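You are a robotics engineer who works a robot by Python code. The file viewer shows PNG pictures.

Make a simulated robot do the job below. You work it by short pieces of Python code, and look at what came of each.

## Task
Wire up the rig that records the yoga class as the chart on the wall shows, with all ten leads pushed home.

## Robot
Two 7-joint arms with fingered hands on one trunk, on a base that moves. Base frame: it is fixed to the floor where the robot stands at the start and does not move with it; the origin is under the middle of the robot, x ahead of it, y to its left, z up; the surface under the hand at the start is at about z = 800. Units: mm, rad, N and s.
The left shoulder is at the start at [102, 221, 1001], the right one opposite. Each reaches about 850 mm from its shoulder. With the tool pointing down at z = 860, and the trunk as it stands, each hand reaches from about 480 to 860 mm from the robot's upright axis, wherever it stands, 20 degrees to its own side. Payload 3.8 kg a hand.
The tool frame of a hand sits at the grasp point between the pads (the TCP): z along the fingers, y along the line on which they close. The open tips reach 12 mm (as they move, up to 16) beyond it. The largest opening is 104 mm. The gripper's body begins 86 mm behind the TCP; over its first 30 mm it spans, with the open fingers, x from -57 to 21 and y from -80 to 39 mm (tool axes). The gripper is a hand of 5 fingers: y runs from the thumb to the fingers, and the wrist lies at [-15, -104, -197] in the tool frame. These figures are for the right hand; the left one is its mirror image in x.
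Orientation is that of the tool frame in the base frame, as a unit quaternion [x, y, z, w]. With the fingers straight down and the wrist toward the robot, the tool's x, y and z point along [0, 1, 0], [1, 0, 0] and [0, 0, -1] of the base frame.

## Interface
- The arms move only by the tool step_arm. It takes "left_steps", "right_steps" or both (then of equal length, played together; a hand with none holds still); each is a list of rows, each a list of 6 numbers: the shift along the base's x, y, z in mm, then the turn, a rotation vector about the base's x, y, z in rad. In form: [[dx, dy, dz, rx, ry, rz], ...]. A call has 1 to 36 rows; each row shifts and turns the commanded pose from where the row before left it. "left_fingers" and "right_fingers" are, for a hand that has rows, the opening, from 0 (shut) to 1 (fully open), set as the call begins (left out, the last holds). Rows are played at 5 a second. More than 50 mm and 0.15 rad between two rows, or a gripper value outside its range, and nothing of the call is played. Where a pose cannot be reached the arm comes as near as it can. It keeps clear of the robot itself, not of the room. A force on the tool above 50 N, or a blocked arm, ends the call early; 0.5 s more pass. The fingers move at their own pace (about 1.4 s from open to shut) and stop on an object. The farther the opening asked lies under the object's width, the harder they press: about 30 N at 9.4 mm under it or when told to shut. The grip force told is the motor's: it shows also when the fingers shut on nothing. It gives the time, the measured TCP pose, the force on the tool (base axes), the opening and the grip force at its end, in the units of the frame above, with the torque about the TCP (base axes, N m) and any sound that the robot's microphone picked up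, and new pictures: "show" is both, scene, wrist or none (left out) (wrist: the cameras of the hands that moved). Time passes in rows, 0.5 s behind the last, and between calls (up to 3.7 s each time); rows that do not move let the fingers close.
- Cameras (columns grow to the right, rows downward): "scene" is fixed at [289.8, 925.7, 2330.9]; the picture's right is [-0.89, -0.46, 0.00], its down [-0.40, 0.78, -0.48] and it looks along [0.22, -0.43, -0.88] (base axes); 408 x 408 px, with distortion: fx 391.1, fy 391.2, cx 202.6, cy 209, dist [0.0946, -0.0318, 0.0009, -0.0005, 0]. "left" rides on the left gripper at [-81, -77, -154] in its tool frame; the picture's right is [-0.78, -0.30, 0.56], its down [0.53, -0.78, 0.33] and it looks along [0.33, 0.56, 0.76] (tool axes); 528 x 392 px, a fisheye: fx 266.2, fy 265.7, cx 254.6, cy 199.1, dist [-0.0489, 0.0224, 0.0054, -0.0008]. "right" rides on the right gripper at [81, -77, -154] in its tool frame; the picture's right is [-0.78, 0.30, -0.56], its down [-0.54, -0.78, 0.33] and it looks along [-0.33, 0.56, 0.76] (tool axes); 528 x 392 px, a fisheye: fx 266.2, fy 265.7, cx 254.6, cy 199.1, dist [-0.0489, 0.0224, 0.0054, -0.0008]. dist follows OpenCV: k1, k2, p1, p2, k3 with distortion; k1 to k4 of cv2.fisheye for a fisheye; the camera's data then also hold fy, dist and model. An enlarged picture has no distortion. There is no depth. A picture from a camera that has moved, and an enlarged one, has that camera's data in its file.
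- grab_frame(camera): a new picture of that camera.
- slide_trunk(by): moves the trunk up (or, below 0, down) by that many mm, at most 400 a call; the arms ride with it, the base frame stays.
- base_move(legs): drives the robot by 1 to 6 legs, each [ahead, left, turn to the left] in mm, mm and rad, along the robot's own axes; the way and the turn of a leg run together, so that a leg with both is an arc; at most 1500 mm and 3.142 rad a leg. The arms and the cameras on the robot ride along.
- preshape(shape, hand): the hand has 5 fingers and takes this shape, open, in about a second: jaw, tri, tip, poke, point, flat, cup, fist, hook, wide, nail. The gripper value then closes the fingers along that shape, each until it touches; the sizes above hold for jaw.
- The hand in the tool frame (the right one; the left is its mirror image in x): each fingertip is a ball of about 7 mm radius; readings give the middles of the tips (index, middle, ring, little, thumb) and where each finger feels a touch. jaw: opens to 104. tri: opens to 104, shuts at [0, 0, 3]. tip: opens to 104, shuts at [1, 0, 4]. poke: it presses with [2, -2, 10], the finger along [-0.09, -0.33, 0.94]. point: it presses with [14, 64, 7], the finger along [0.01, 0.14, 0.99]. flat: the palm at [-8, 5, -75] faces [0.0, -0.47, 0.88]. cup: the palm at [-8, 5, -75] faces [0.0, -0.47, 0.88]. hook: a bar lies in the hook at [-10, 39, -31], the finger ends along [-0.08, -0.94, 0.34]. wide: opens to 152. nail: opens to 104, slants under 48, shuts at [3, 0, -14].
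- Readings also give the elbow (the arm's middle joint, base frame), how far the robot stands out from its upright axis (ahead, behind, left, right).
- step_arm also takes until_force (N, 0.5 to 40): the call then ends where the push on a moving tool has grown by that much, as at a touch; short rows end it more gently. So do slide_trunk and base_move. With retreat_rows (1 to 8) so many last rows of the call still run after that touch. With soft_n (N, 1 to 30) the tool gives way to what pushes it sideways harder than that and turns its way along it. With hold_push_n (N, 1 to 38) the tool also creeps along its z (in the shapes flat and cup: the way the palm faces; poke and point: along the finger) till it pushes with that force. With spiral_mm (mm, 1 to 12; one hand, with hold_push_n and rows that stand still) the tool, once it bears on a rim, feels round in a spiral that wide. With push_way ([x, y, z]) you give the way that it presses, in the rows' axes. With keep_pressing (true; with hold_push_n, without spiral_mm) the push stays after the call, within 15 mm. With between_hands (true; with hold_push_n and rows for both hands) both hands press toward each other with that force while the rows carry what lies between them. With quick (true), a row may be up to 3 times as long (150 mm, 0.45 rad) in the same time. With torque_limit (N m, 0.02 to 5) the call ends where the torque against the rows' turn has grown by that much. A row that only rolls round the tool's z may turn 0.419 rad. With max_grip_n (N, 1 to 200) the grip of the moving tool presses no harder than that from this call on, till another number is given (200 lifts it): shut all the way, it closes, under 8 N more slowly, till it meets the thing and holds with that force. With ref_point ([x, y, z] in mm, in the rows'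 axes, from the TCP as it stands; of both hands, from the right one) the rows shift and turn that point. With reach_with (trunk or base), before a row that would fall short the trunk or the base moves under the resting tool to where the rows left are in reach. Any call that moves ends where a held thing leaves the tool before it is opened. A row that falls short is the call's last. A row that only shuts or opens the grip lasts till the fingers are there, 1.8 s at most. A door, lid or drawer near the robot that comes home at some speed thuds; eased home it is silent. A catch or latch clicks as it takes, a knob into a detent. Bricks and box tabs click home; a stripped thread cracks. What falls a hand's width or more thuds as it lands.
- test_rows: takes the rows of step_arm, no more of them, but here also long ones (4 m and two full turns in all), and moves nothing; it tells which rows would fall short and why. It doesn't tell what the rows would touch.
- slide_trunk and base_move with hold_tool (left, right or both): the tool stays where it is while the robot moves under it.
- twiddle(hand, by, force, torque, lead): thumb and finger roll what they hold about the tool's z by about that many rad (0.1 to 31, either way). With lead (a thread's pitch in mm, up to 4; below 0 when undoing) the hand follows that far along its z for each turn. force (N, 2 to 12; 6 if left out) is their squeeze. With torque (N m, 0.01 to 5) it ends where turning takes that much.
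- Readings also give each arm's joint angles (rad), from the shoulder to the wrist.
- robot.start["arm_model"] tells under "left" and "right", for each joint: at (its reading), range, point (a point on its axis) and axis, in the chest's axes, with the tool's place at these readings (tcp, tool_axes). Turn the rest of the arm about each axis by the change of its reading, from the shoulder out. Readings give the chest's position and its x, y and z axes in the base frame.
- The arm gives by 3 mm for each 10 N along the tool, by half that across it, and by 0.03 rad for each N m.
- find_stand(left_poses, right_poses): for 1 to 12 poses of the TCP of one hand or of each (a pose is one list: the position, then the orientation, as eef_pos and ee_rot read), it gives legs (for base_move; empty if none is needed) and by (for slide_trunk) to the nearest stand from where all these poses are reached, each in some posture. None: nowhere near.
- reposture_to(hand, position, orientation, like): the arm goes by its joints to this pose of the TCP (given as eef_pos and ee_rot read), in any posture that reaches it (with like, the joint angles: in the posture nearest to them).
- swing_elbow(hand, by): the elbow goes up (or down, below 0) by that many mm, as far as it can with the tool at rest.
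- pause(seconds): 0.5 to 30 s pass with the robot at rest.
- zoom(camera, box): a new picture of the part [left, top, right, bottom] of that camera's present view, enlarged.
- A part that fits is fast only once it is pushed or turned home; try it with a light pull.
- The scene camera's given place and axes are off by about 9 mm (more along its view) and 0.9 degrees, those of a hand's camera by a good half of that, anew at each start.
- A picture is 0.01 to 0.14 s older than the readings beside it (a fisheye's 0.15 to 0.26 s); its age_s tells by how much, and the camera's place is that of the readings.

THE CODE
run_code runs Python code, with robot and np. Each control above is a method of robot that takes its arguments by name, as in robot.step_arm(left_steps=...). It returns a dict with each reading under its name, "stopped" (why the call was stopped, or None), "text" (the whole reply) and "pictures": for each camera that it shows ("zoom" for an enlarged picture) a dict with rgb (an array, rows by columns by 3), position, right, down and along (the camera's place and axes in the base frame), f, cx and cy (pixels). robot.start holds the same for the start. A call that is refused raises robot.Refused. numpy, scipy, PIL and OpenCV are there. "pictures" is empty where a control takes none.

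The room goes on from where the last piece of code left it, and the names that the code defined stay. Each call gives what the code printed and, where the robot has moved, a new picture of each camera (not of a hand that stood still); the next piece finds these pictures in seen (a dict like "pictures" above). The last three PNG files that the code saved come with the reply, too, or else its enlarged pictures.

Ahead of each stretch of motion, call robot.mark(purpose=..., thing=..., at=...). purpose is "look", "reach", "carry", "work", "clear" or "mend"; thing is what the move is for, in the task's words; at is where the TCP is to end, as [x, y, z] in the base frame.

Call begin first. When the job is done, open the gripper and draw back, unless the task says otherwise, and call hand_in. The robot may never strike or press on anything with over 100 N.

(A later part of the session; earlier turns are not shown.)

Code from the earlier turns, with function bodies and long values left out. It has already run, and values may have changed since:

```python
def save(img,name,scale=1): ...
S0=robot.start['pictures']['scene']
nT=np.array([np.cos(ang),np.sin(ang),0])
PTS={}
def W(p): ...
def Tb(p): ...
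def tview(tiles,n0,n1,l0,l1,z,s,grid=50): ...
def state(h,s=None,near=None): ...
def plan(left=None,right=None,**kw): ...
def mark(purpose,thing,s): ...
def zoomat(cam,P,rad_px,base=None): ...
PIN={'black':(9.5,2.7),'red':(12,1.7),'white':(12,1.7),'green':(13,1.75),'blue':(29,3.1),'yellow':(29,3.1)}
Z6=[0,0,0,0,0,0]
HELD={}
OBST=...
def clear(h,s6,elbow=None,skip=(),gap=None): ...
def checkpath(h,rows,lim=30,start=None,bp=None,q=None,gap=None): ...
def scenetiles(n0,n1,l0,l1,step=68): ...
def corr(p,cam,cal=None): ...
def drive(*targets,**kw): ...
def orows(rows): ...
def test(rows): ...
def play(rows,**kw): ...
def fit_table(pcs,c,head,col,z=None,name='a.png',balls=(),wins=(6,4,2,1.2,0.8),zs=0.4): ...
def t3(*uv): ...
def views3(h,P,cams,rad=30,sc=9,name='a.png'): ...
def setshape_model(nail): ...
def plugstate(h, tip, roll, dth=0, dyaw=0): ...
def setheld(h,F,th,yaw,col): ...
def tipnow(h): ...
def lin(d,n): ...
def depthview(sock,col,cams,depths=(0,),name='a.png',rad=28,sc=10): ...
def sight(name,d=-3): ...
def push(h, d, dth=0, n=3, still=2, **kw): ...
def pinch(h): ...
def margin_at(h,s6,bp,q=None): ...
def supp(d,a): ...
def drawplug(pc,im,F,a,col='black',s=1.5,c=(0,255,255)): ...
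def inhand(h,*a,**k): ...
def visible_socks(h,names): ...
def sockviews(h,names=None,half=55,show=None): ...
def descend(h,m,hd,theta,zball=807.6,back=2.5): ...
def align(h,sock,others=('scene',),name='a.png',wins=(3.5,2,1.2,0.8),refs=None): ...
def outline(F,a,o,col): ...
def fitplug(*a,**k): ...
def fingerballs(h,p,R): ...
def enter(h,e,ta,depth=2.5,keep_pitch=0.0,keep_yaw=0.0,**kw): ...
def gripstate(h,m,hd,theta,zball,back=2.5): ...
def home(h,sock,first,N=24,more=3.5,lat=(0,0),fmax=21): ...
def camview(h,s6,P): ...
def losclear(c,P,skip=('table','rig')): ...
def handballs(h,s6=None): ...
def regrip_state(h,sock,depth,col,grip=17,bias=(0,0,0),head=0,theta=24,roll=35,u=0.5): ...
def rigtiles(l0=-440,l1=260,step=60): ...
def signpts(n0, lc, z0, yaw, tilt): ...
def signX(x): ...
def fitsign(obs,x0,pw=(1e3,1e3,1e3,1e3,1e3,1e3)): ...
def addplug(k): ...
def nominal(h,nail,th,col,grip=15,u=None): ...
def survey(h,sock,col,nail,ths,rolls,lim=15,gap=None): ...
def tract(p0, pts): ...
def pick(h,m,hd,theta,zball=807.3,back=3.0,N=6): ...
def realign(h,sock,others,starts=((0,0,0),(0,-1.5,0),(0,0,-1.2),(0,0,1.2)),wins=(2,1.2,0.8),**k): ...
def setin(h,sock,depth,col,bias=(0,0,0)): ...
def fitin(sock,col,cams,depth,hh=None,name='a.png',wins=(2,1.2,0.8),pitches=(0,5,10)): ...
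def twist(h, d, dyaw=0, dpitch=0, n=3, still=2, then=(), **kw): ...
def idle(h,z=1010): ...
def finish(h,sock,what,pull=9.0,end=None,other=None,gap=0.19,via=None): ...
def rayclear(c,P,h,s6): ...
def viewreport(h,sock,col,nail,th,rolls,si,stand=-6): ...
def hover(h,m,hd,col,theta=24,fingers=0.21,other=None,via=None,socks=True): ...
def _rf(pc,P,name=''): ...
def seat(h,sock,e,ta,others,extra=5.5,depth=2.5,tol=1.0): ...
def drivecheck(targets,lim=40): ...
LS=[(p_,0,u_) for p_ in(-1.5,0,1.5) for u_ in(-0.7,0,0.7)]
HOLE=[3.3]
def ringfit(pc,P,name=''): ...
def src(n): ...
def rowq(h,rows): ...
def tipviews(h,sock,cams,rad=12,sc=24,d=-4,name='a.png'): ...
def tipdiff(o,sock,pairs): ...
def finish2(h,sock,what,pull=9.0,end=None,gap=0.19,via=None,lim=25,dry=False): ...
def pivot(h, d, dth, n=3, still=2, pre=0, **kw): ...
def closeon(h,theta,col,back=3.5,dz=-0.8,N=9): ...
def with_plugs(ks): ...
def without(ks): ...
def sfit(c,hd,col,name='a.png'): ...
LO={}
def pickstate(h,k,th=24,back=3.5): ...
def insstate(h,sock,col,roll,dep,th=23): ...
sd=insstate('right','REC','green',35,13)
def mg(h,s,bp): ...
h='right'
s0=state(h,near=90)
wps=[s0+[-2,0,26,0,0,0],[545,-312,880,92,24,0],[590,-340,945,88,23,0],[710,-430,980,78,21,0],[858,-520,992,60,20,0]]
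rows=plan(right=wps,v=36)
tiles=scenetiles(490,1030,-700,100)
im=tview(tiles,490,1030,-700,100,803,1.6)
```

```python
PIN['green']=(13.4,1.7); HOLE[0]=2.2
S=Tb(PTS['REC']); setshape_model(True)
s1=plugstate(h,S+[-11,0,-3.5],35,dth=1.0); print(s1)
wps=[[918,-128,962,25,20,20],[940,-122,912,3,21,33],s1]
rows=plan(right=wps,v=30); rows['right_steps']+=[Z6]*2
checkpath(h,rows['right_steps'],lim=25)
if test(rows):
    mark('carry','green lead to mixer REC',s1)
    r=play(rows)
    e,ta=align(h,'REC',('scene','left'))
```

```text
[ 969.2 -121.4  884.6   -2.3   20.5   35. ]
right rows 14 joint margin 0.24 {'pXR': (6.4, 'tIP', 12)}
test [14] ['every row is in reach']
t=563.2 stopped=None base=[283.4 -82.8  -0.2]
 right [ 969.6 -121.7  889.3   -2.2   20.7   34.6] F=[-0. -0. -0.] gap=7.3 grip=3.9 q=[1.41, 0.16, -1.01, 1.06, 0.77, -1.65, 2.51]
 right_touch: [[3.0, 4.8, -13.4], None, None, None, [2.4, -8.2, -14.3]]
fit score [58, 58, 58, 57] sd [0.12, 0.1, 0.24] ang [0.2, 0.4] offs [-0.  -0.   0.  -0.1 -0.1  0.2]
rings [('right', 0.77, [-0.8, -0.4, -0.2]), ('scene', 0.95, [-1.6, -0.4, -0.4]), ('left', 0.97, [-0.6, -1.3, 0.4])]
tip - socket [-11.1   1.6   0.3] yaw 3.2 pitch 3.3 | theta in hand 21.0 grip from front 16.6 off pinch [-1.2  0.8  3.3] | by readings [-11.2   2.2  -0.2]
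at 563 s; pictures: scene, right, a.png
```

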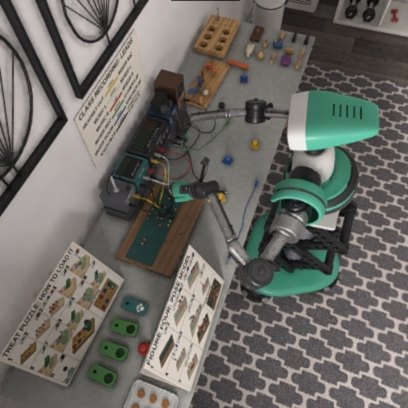

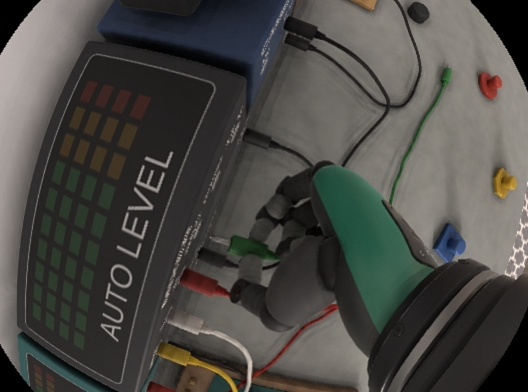

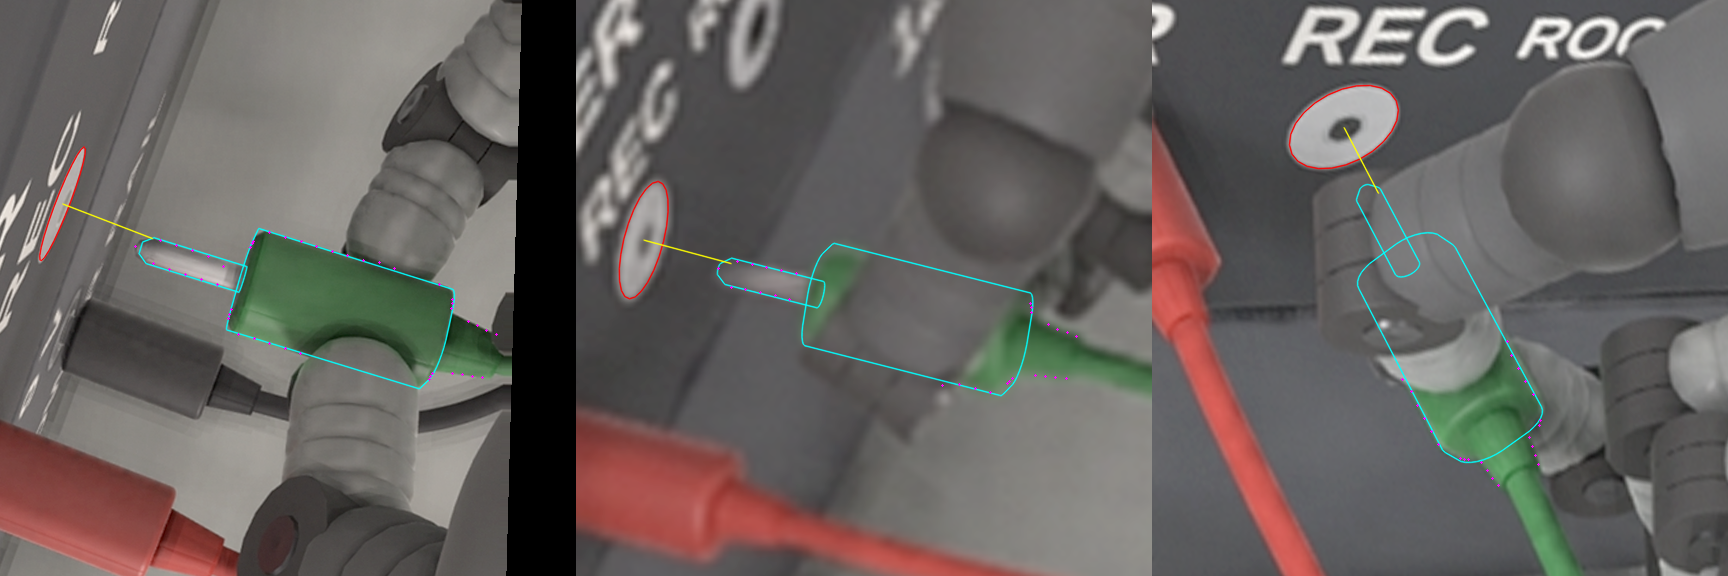

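```python
mark('work','green plug into mixer REC',s1+[24,0,4,0,0,0])
r=enter(h,e*[1,0.9,0.9],ta,-2.3,keep_pitch=2.5,keep_yaw=1.0)
e,ta=realign(h,'REC',('scene','left'))
o=tipviews(h,'REC',('right','scene','left'),name='b.png')
```

```text
t=564.8 stopped=None base=[283.4 -82.8  -0.2]
 right [ 978.1 -121.4  889.3   -5.    19.7   34.9] F=[-0.2  0.  -0.3] gap=7.3 grip=4.3 q=[1.44, 0.12, -1.0, 0.97, 0.76, -1.64, 2.52]
 right_touch: [[3.2, 4.3, -13.1], None, None, None, [2.7, -7.9, -13.6]]
fit score [57, 56, 56, 56] sd [0.11, 0.11, 0.24] ang [0.2, 0.4] offs [ 0.  -0.  -0.  -0.1 -0.2  0.1]
rings [('right', 0.62, [-1.4, 1.2, 0.2]), ('scene', 0.9, [-1.3, -0.5, -0.2]), ('left', 0.61, [-0.6, -1.3, 0.4])]
tip - socket [-2.   0.9 -0.4] yaw 1.0 pitch 2.2 | theta in hand 21.3 grip from front 16.7 off pinch [-1.3  0.8  3.5] | by readings [-2.6  1.4 -1. ]
at 565 s; pictures: scene, right, a.png, b.png
```

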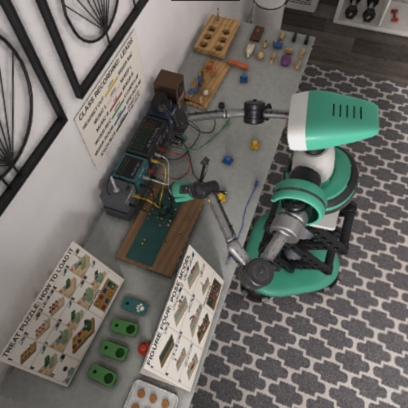

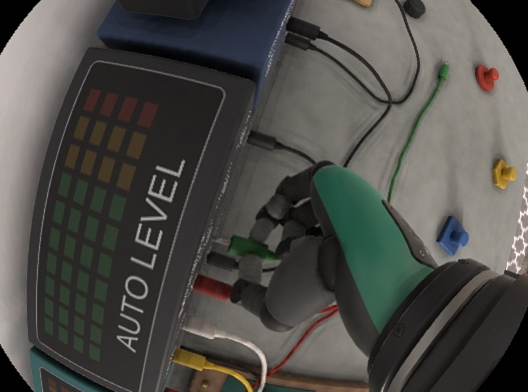

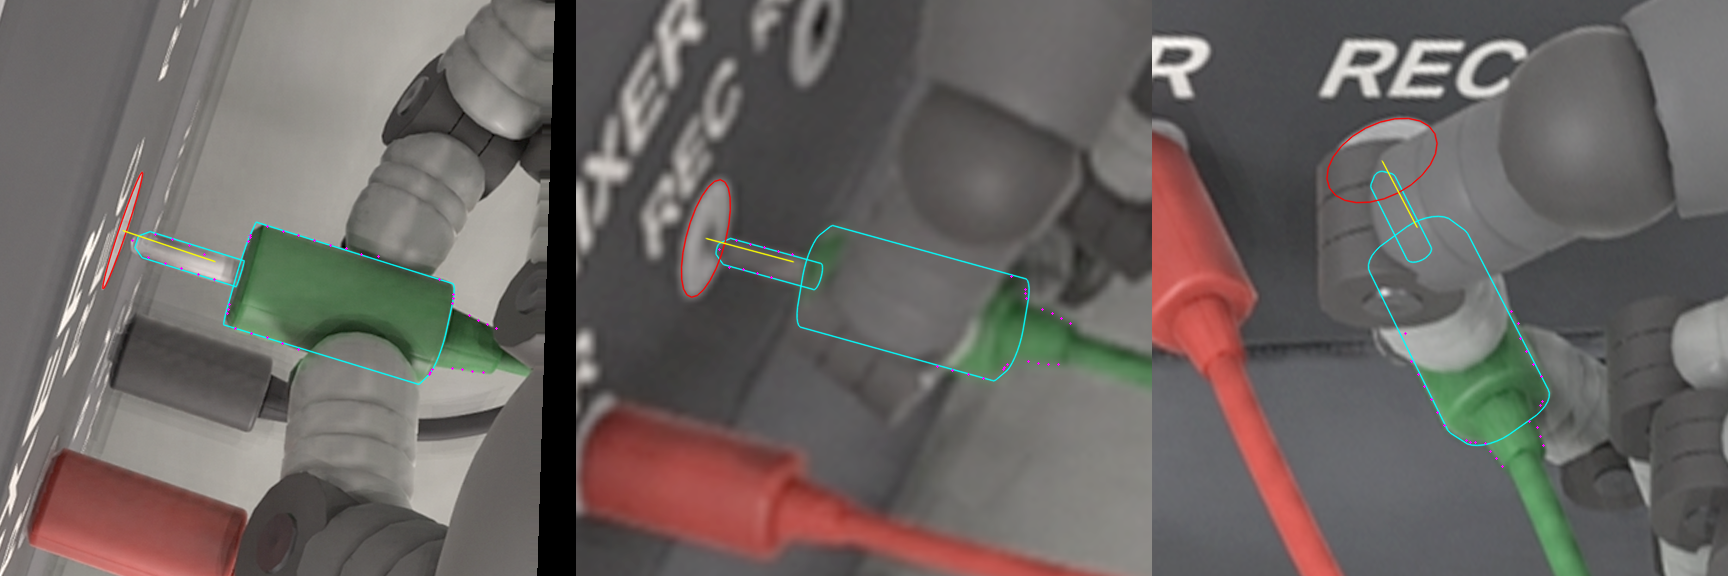

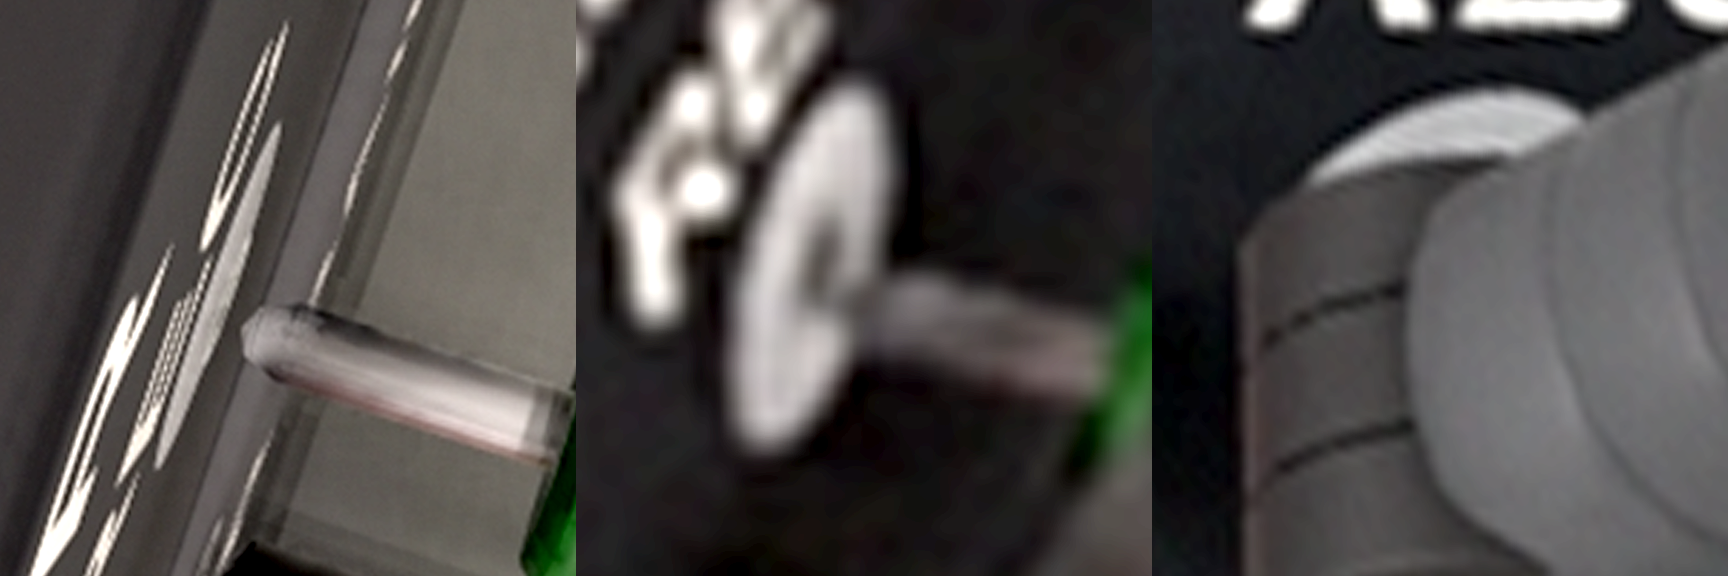

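```python
e2=tipdiff(o,'REC',[((218,294),(244,336)),((240,264),(270,303)),(None,None)])
em=(e+e2)/2; print(em)
r=play({'right_steps':lin([0.2,-em[1],-em[2]],1)+[Z6]+lin([2.6-em[0],0,0],2)+[Z6]*2})
o=tipviews(h,'REC',('right','scene','left'),name='b.png')
```

```text
tip - socket [-1.7  1.3 -0.3] res [ 0.2 -0.  -0.2 -0. ]
[-1.9  1.1 -0.4]
t=566.3 stopped=None base=[283.3 -82.8  -0.2]
 right [ 982.3 -122.4  889.8   -4.9   19.8   34.9] F=[-1.2 -0.1 -0.3] gap=7.4 grip=4.2 q=[1.45, 0.11, -1.0, 0.93, 0.76, -1.63, 2.5]
 right_touch: [[2.6, 5.1, -12.3], None, None, None, [3.0, -8.0, -13.9]]
at 566 s; pictures: scene, right, b.png
```

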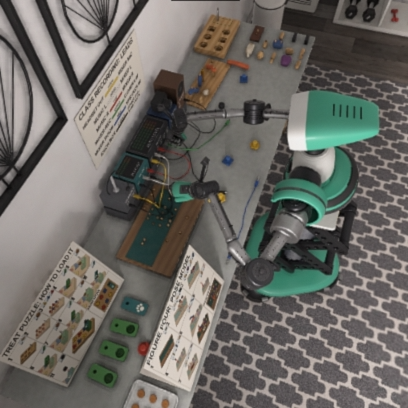

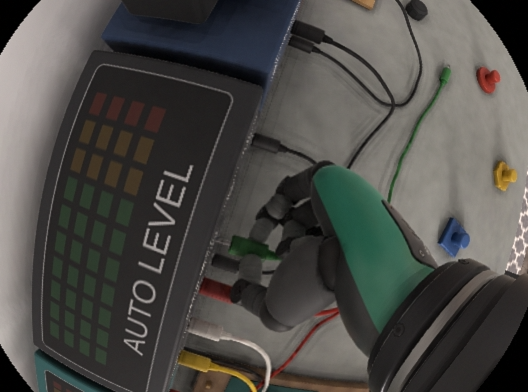

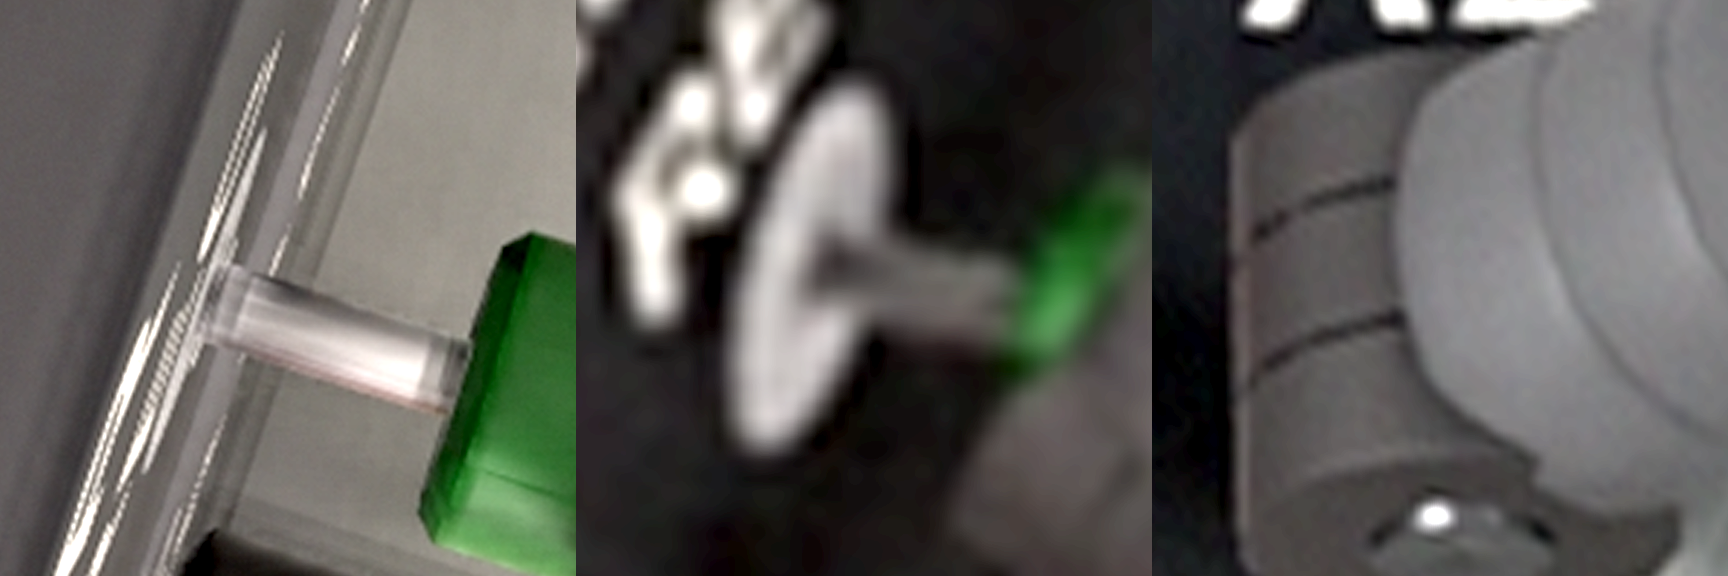

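```python
snap=home(h,'REC',17.0,N=24,lat=(0.3,0.6))
views3(h,PTS['REC']-10*nT,('right','scene','left'))
sbl=pickstate('right','BL'); print(LO['BL'])
sro=insstate('right','ROOM','blue',35,29.5); sro0=insstate('right','ROOM','blue',35,-11)
for bn in (200,240,285):
    print(bn,[(bl,mg('right',sbl,(bn,bl))) for bl in (-83,-30,20,70,120)])
print([(bl,mg('right',sro,(285,bl)),mg('right',sro0,(285,bl))) for bl in (-120,-83,-30,20,70)])
```

```text
t=568.2 stopped=None base=[283.3 -82.8  -0.2]
 right [ 997.7 -121.   891.7   -4.9   19.7   34.9] F=[-9.9  1.1 -0.6] gap=6.2 grip=23.6 q=[1.49, 0.04, -1.0, 0.78, 0.76, -1.58, 2.44]
 right_touch: [[1.6, 5.1, -11.0], None, None, None, [2.8, -8.0, -12.9]]
 heard: snap
pinch-S [-14.7  -0.5   3.5] snap True
(array([534.7, 263.5, 806.3]), np.float64(80.21728187097608))
200 [(-83, -0.11), (-30, 0.08), (20, 0.25), (70, 0.38), (120, 0.42)]
240 [(-83, -0.13), (-30, 0.06), (20, 0.22), (70, 0.33), (120, 0.36)]
285 [(-83, -0.14), (-30, 0.04), (20, 0.2), (70, 0.31), (120, 0.31)]
[(-120, 0.49, 0.36), (-83, 0.51, 0.39), (-30, 0.53, 0.45), (20, 0.6, 0.49), (70, 0.66, 0.57)]
at 568 s; pictures: scene, right, a.png
```

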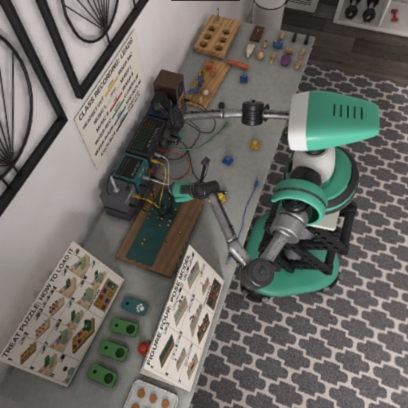

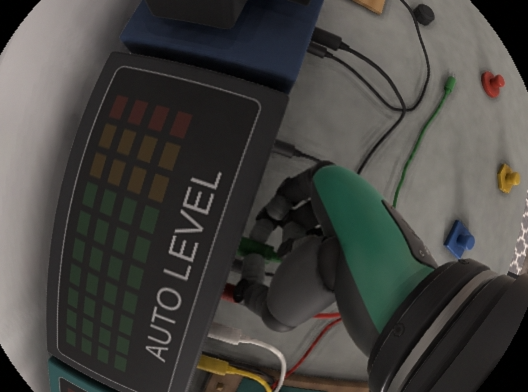

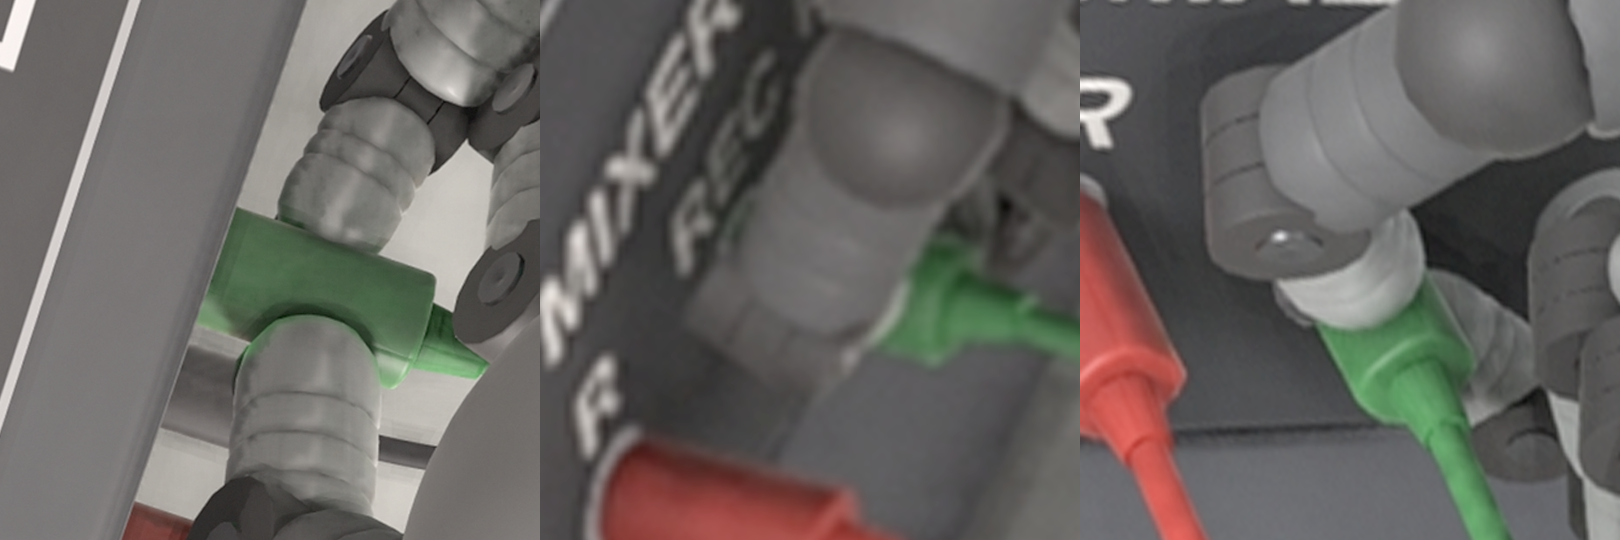

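```python
print(mg('right',sbl,(240,85)),margin_at('right',sro,np.array([240,85,0.])),mg('right',sro0,(240,85)),margin_at('right',sro,np.array([255,85,0.])))
setshape_model(True)
for sL in ([795,280,1050,-70,24,0],[820,260,1040,-65,24,0],[810,270,1070,-70,24,0]):
    r_=margin_at('left',np.array(sL,float),np.array([245,85,0.])); print(sL,r_,{k:v for k,v in clear('left',np.array(sL,float),np.array(r_[2]),gap=21).items() if v[0]<90})
print({k:v for k,v in clear('right',sbl,gap=22).items() if v[0]<90})
addplug('REC'); survey('right','ROOM','blue',True,[20,24],[30,35,40],lim=25); OBST.pop('pREC')
viewreport('right','ROOM','blue',True,22,[35],np.array([810,270,1060,-70,24,0.]))
```

```text
0.34 (0.67, [1.68, 0.43, -1.45, 0.71, 1.3, -1.3, 2.11], [581.0, -234.0, 1094.0]) 0.7 (0.76, [1.83, 0.51, -1.8, 0.87, 1.56, -1.2, 2.2], [587.0, -257.0, 1123.0])
[795, 280, 1050, -70, 24, 0] (0.48, [2.39, 1.16, -1.94, 2.04, 1.37, -1.09, 1.44], [427.0, 558.0, 1186.0]) {}
[820, 260, 1040, -65, 24, 0] (0.54, [2.37, 1.02, -1.97, 1.97, 1.31, -1.09, 1.61], [456.0, 537.0, 1202.0]) {}
[810, 270, 1070, -70, 24, 0] (0.56, [2.27, 1.1, -1.76, 1.96, 1.38, -1.17, 1.42], [448.0, 548.0, 1183.0]) {}
{'table': (0.4, 'tip')}
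right ROOM nail 20 30 {'rig': (6.0, 'iDIP'), 'cam': (22.7, 'iPIP'), 'pREC': (7.1, 'tIP')}
right ROOM nail 20 35 {'rig': (6.0, 'iDIP'), 'cam': (22.6, 'iPIP'), 'pREC': (9.8, 'tIP')}
right ROOM nail 20 40 {'rig': (6.0, 'iDIP'), 'cam': (22.7, 'iPIP'), 'pREC': (12.5, 'tIP')}
right ROOM nail 24 30 {'rig': (6.4, 'iDIP'), 'cam': (24.4, 'iPIP'), 'pREC': (6.9, 'tIP')}
right ROOM nail 24 35 {'rig': (6.4, 'iDIP'), 'cam': (24.3, 'iPIP'), 'pREC': (9.6, 'tIP')}
right ROOM nail 24 40 {'rig': (6.4, 'iDIP'), 'cam': (24.5, 'iPIP'), 'pREC': (12.3, 'tIP')}
idle cam [ 742.  233. 1234.] D 578 uv [493. 162.] own-hand gap 88 angle 50 los 39 | scene angle 36
 roll 35 own angle -10 ahead -30 scene tip/base [23.9, 11.3] idle tip/base [16.0, 4.6] {}
at 568 s; pictures: none, as the robot has not moved
```

```python
x=finish('right','REC','green plug in mixer REC',pull=7.5,gap=0.19,end=[790,-230,1010,78,24,0],other=[[848,97,1060,-70,24,0]])
print(x is None)
views3('right',PTS['REC']-10*nT,('scene','right','left'),name='b.png')
if x is None and drivecheck([(243,85)],lim=80)>35:
    mark('reach','blue lead, first plug',sbl)
    r=drive((243,85))
    pc=corr(zoomat('scene',W([538,262,806]),30,S0),'scene'); mb,hdb=fit_table([pc],(538,262),88,'blue')
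```

```text
t=569.3 stopped=None base=[283.6 -82.9  -0.2]
 right [ 993.8 -121.1  891.6   -4.7   19.9   34.9] F=[5.9 2.3 0.4] gap=5.7 grip=24.1 q=[1.49, 0.07, -1.03, 0.84, 0.79, -1.58, 2.47]
 right_touch: [[2.2, 3.9, -11.8], None, None, None, [4.8, -8.2, -12.5]]
right rows 15 joint margin 0.14 {'rig': (7.9, 'tIP', 1), 'pXR': (11.2, 'ttip', 1)}
test [15, 15] ['every row is in reach']
t=574.0 stopped=None base=[283.4 -82.8  -0.2]
 left [ 847.6   97.4 1059.7  -70.    23.8   -0.4] F=[-0.4  1.1  0.4] gap=20.9 grip=0.0 q=[1.57, 1.05, -1.01, 2.0, 1.14, -1.42, 1.36]
 right [ 788.1 -230.7 1008.1   77.8   23.9    0.1] F=[0.8 0.7 0.2] gap=21.4 grip=0.1 q=[1.3, 1.08, -0.86, 2.23, 1.07, -1.39, 1.38]
True
drive clearances {('left', 'sign'): (76.2, 'elbow')}
t=576.0 stopped=None base=[246.7  82.6  -0.2]
 left [ 808.2  265.5 1059.2  -70.2   23.8   -0.4] F=[-0.6  0.2  0.1] gap=20.9 grip=0.0 q=[1.57, 1.05, -1.01, 2.0, 1.14, -1.42, 1.36]
 right [ 748.9  -62.  1009.5   77.5   24.     0.2] F=[-0.4  0.3  0.6] gap=21.4 grip=0.0 q=[1.3, 1.08, -0.86, 2.23, 1.07, -1.39, 1.38]
fit score [38] sd [0.09, 0.2, 0.43] ang [0.2, 0.7] offs [0. 0.]
plug centre [539.5 262.8 806.3] heading 89.3 pitch 0.2
at 576 s; pictures: scene, right, left, b.png, a.png
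```

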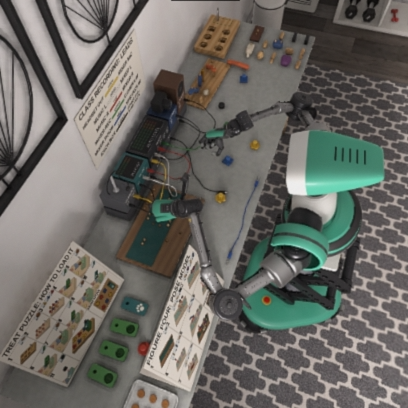

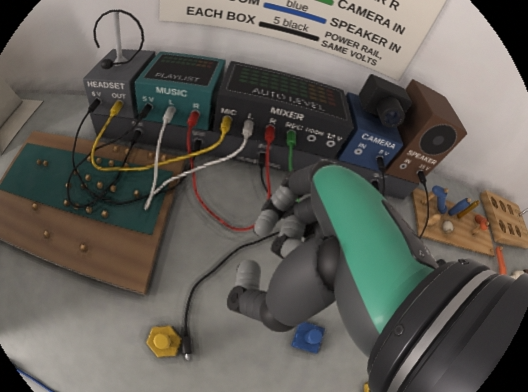

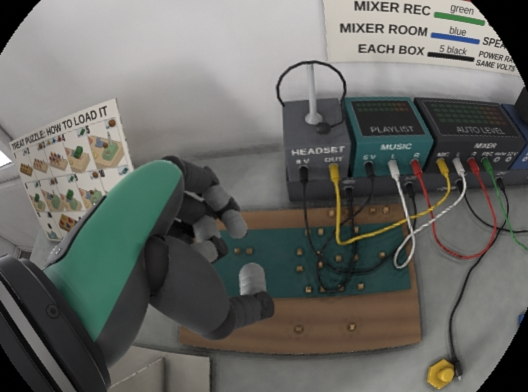

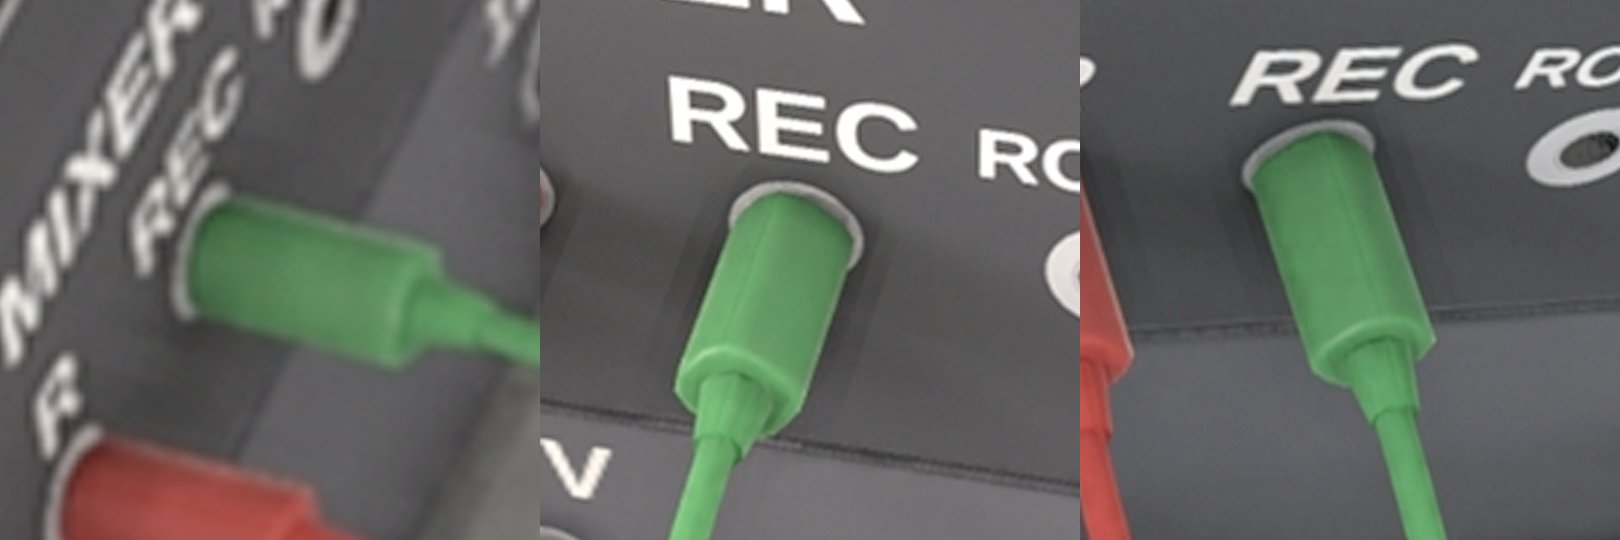

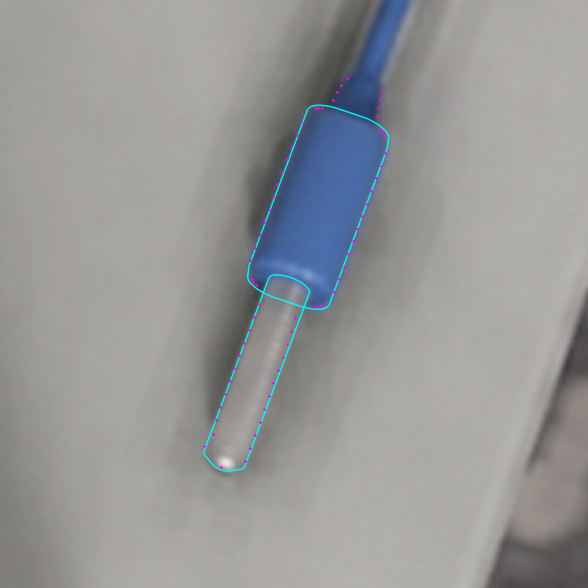

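```python
h='right'; setshape_model(True)
s=gripstate(h,mb,hdb,24,838)
m2,hd2=hover(h,mb,hdb,'blue',via=[[665,140,950,85,24,0],s+[14,-14,45,0,0,0]],socks=False)
```

```text
right rows 14 joint margin 0.22 {}
test [14] ['every row is in reach']
t=579.3 stopped=None base=[246.8  82.2  -0.4]
 right [539.2 261.4 828.5  89.1  23.9  -0.2] F=[-0.1 -0.9 -0.8] gap=22.2 grip=0.0 q=[1.2, 0.07, -1.66, 2.13, 0.27, -1.69, 2.06]
fit score [46] sd [0.16, 0.1, 0.39] ang [0.3, 0.7] offs [0. 0.]
plug centre [539.7 262.6 806.3] heading 88.6 pitch -1.3
at 579 s; pictures: scene, right, left, a.png
```

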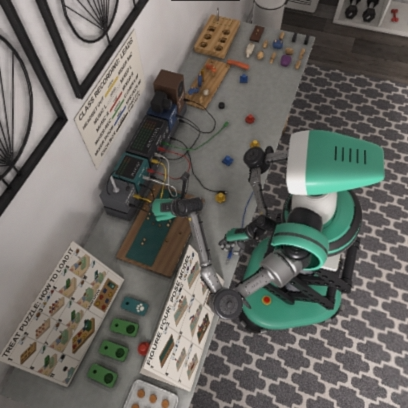

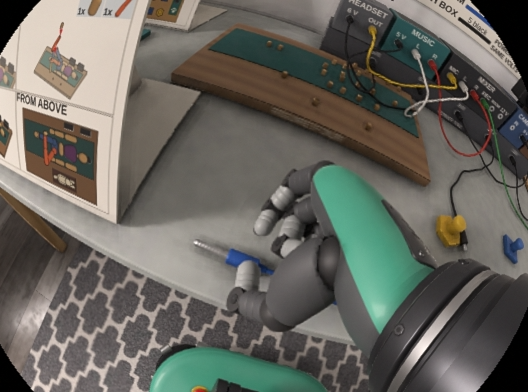

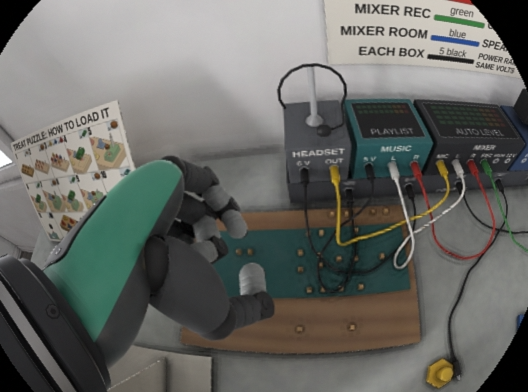

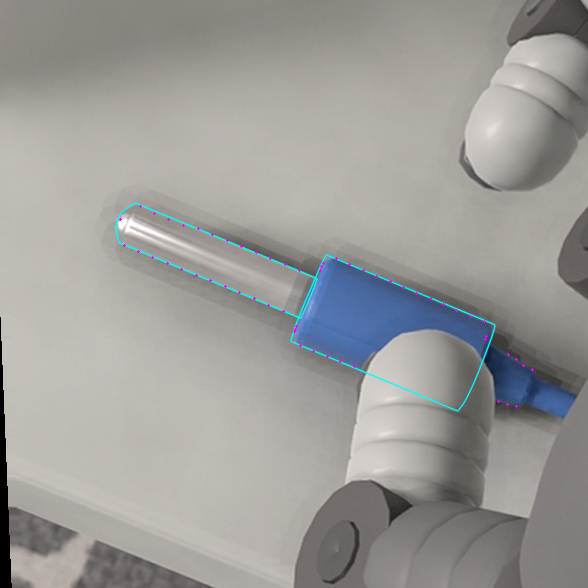

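```python
ok=pick(h,m2,hd2,24,zball=807.8,N=9,back=3.0); print(ok)
if ok: _=inhand(h,'blue',('scene',))
```

```text
t=580.8 stopped=None base=[246.8  82.2  -0.4]
 right [542.5 264.  793.8  88.7  24.2   0.3] F=[ 0.1 -0.   0.3] gap=22.3 grip=0.0 q=[1.16, 0.09, -1.73, 2.07, 0.21, -1.61, 2.1]
 right_touch: [None, None, None, None, [-1.8, -20.7, -8.6]]
pinch [542.2 260.4 808. ] want [539.7 262.6 806.3]
t=581.5 stopped=None base=[246.8  82.2  -0.4]
 right [539.3 262.9 793.9  88.6  24.5   0. ] F=[1.1 0.3 5.1] gap=22.2 grip=0.1 q=[1.16, 0.09, -1.74, 2.07, 0.2, -1.61, 2.11]
 right_touch: [[-3.1, 21.4, -8.4], None, None, None, [-0.8, -20.6, -7.6]]
t=582.6 stopped=None base=[246.8  82.2  -0.4]
 right [537.7 262.3 793.2  88.6  24.5   0. ] F=[-0.  -0.2  5. ] gap=10.6 grip=9.0 q=[1.16, 0.09, -1.74, 2.07, 0.2, -1.61, 2.11]
 right_touch: [[1.2, 9.2, -12.1], None, None, None, [3.5, -8.2, -14.3]]
tips [3.9, 10.4, -13.2] [3.3, -13.8, -16.4] pinch [535.9 259.5 808.2]
True
fit score [71, 71, 71, 71] sd [0.27, 0.11, 0.62] ang [0.2, 0.5] offs [0.  0.  1.1 0.6]
t 582.6 front in tool [16.8 -2.4 -7.3] theta 25.6 yaw -1.2 grip from front 15.2 axis off pinch [-0.5 -0.4  0.9] tip [537.4 305.9 807.1] axis [0.003, 1.0, -0.02]
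at 583 s; pictures: scene, right, a.png
```

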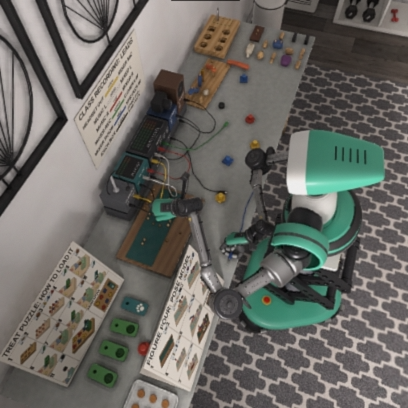

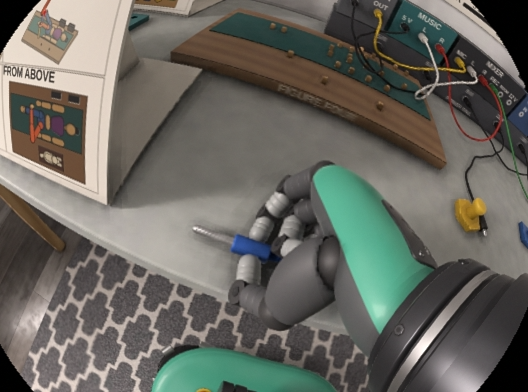

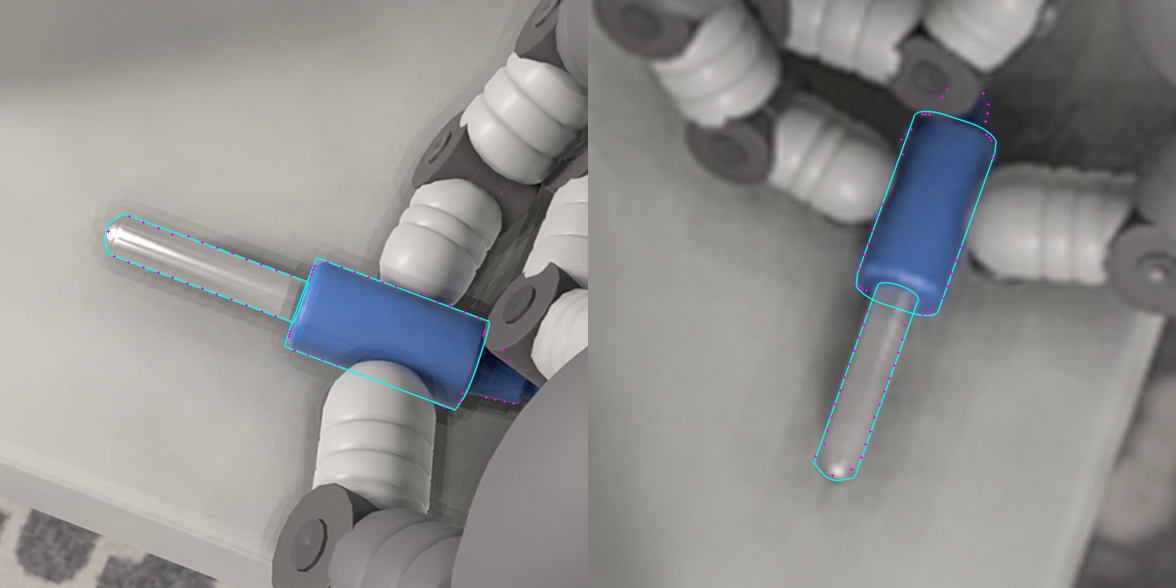

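```python
S=Tb(PTS['ROOM']); setshape_model(True); HOLE[0]=3.3
s1=plugstate(h,S+[-11,0,0],35); print(s1)
s0=state(h,near=90)
wps=[s0+[0,0,28,0,0,0],[562,245,890,88,24,0],[625,190,975,84,22,0],[705,95,1030,73,19,3],[795,-15,1015,50,20,12],[870,-115,965,22,22,25],[918,-152,912,3,24,34],s1]
tract((535,-119),[(538,262,806,89)]+[(w[0],w[1],w[2]+14,w[3]) for w in wps]+[(990,-163,901,0)])
rows=plan(right=wps,v=36); rows['right_steps']+=[Z6]*2
checkpath(h,rows['right_steps'],lim=25)
if test(rows):
    mark('carry','blue lead to mixer ROOM',s1)
    r=play(rows)
    e,ta=align(h,'ROOM',('scene','left'))
    tiles=scenetiles(490,900,-300,100); save(tview(tiles,490,900,-300,100,803,1.6),'b.png')
```

```text
[ 956.3 -157.3  888.5   -1.5   24.7   35. ]
loose end -> [ 595. -125.] heading 174 slack -0 {}
right rows 26 joint margin 0.09 {'table': (12.5, 'tip', 1), 'pREC': (18.0, 'tIP', 24)}
test [26] ['every row is in reach']
t=588.3 stopped=None base=[246.8  82.2  -0.4]
 right [ 956.5 -156.4  887.6   -1.3   24.3   35.3] F=[ 0.3 -0.2  0. ] gap=8.3 grip=3.8 q=[1.39, 0.57, -0.99, 1.13, 0.92, -1.49, 2.26]
 right_touch: [[2.6, 4.8, -12.9], None, None, None, [2.9, -7.4, -14.5]]
fit score [73, 73, 73, 72] sd [0.11, 0.1, 0.2] ang [0.1, 0.2] offs [ 0.1 -0.  -0.1 -0.1 -0.3 -0.1]
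rings [('right', 0.85, [-1.8, 0.2, -0.4]), ('scene', 0.93, [-1.8, -0.5, -0.4]), ('left', 0.93, [-1.1, -1.9, 1.4])]
tip - socket [-9.5 -1.   0. ] yaw -3.1 pitch 5.4 | theta in hand 19.0 grip from front 14.5 off pinch [-1.2  0.6  3.4] | by readings [-10.6  -0.8  -0. ]
at 588 s; pictures: scene, right, a.png, b.png
```

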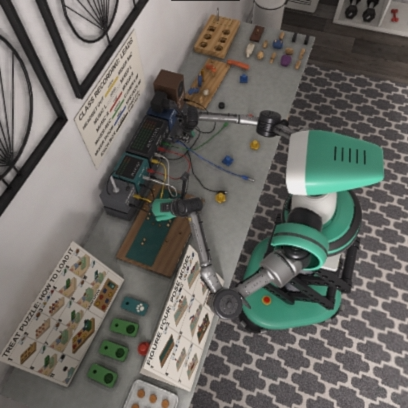

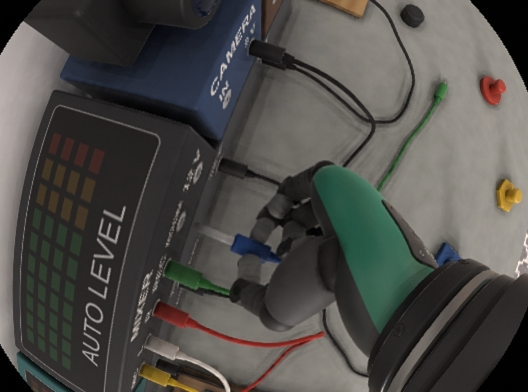

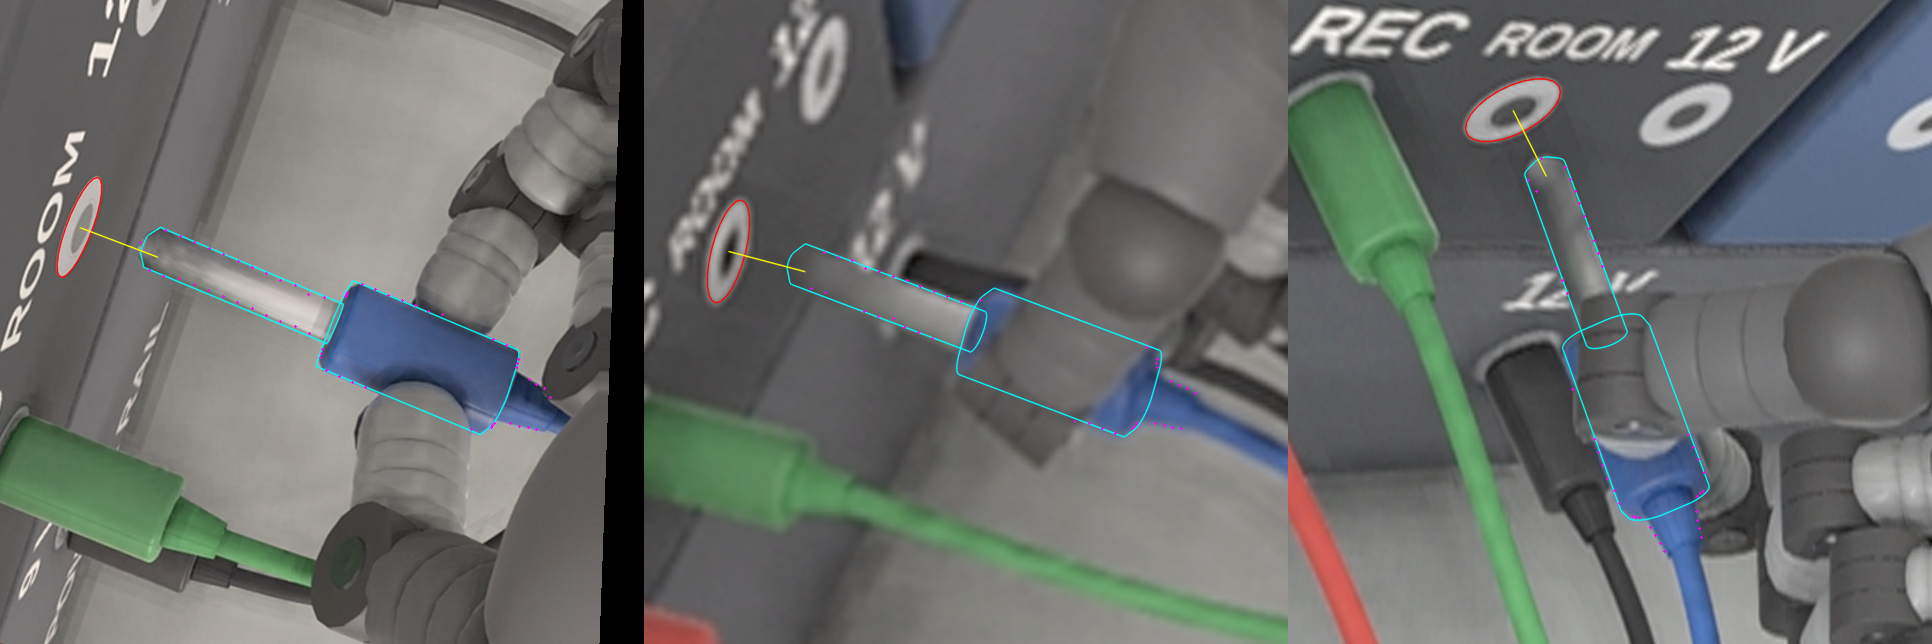

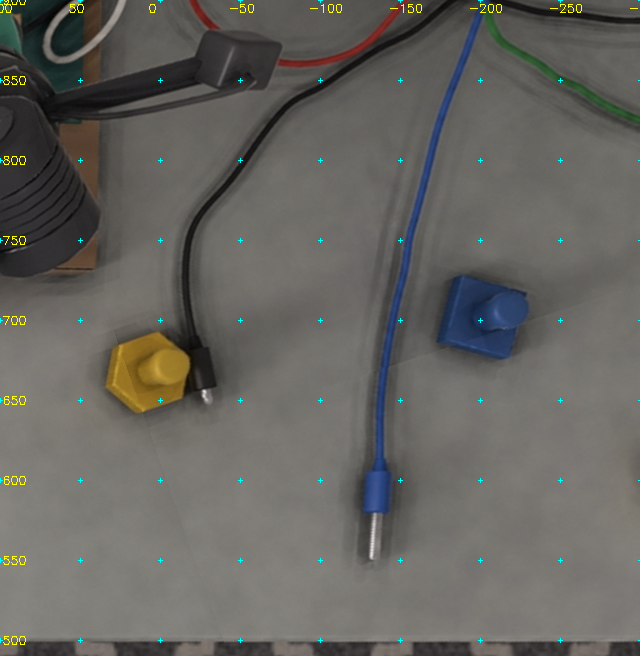

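```python
print(LS)
mark('work','blue plug into mixer ROOM',s1+[40,0,3,0,0,0])
r=enter(h,e*[1,0.8,0.8],ta,-3.0,keep_pitch=1.0,keep_yaw=-0.3)
e,ta=realign(h,'ROOM',('scene','left'),starts=LS)
```

```text
[(-1.5, 0, -0.7), (-1.5, 0, 0), (-1.5, 0, 0.7), (0, 0, -0.7), (0, 0, 0), (0, 0, 0.7), (1.5, 0, -0.7), (1.5, 0, 0), (1.5, 0, 0.7)]
t=589.6 stopped=None base=[246.8  82.2  -0.4]
 right [ 962.7 -157.9  889.2   -1.5   19.1   35. ] F=[-0.2 -0.2 -0.3] gap=8.4 grip=3.9 q=[1.46, 0.49, -0.99, 0.96, 0.95, -1.53, 2.12]
 right_touch: [[3.9, 4.5, -12.7], None, None, None, [4.2, -8.1, -13.9]]
fit score [77, 77, 77, 77] sd [0.11, 0.1, 0.19] ang [0.1, 0.2] offs [ 0.  -0.  -0.1 -0.1 -0.2  0.1]
rings [('right', 0.74, [-0.9, 1.9, 0.3]), ('scene', 0.89, [-1.7, -0.3, -0.5]), ('left', 0.85, [-1.0, -1.9, 1.5])]
tip - socket [-2.3 -2.7 -0.2] yaw -1.8 pitch 1.1 | theta in hand 18.1 grip from front 15.0 off pinch [-1.   0.5  2.9] | by readings [-2.7 -1.5 -1.1]
at 590 s; pictures: scene, right, a.png
```

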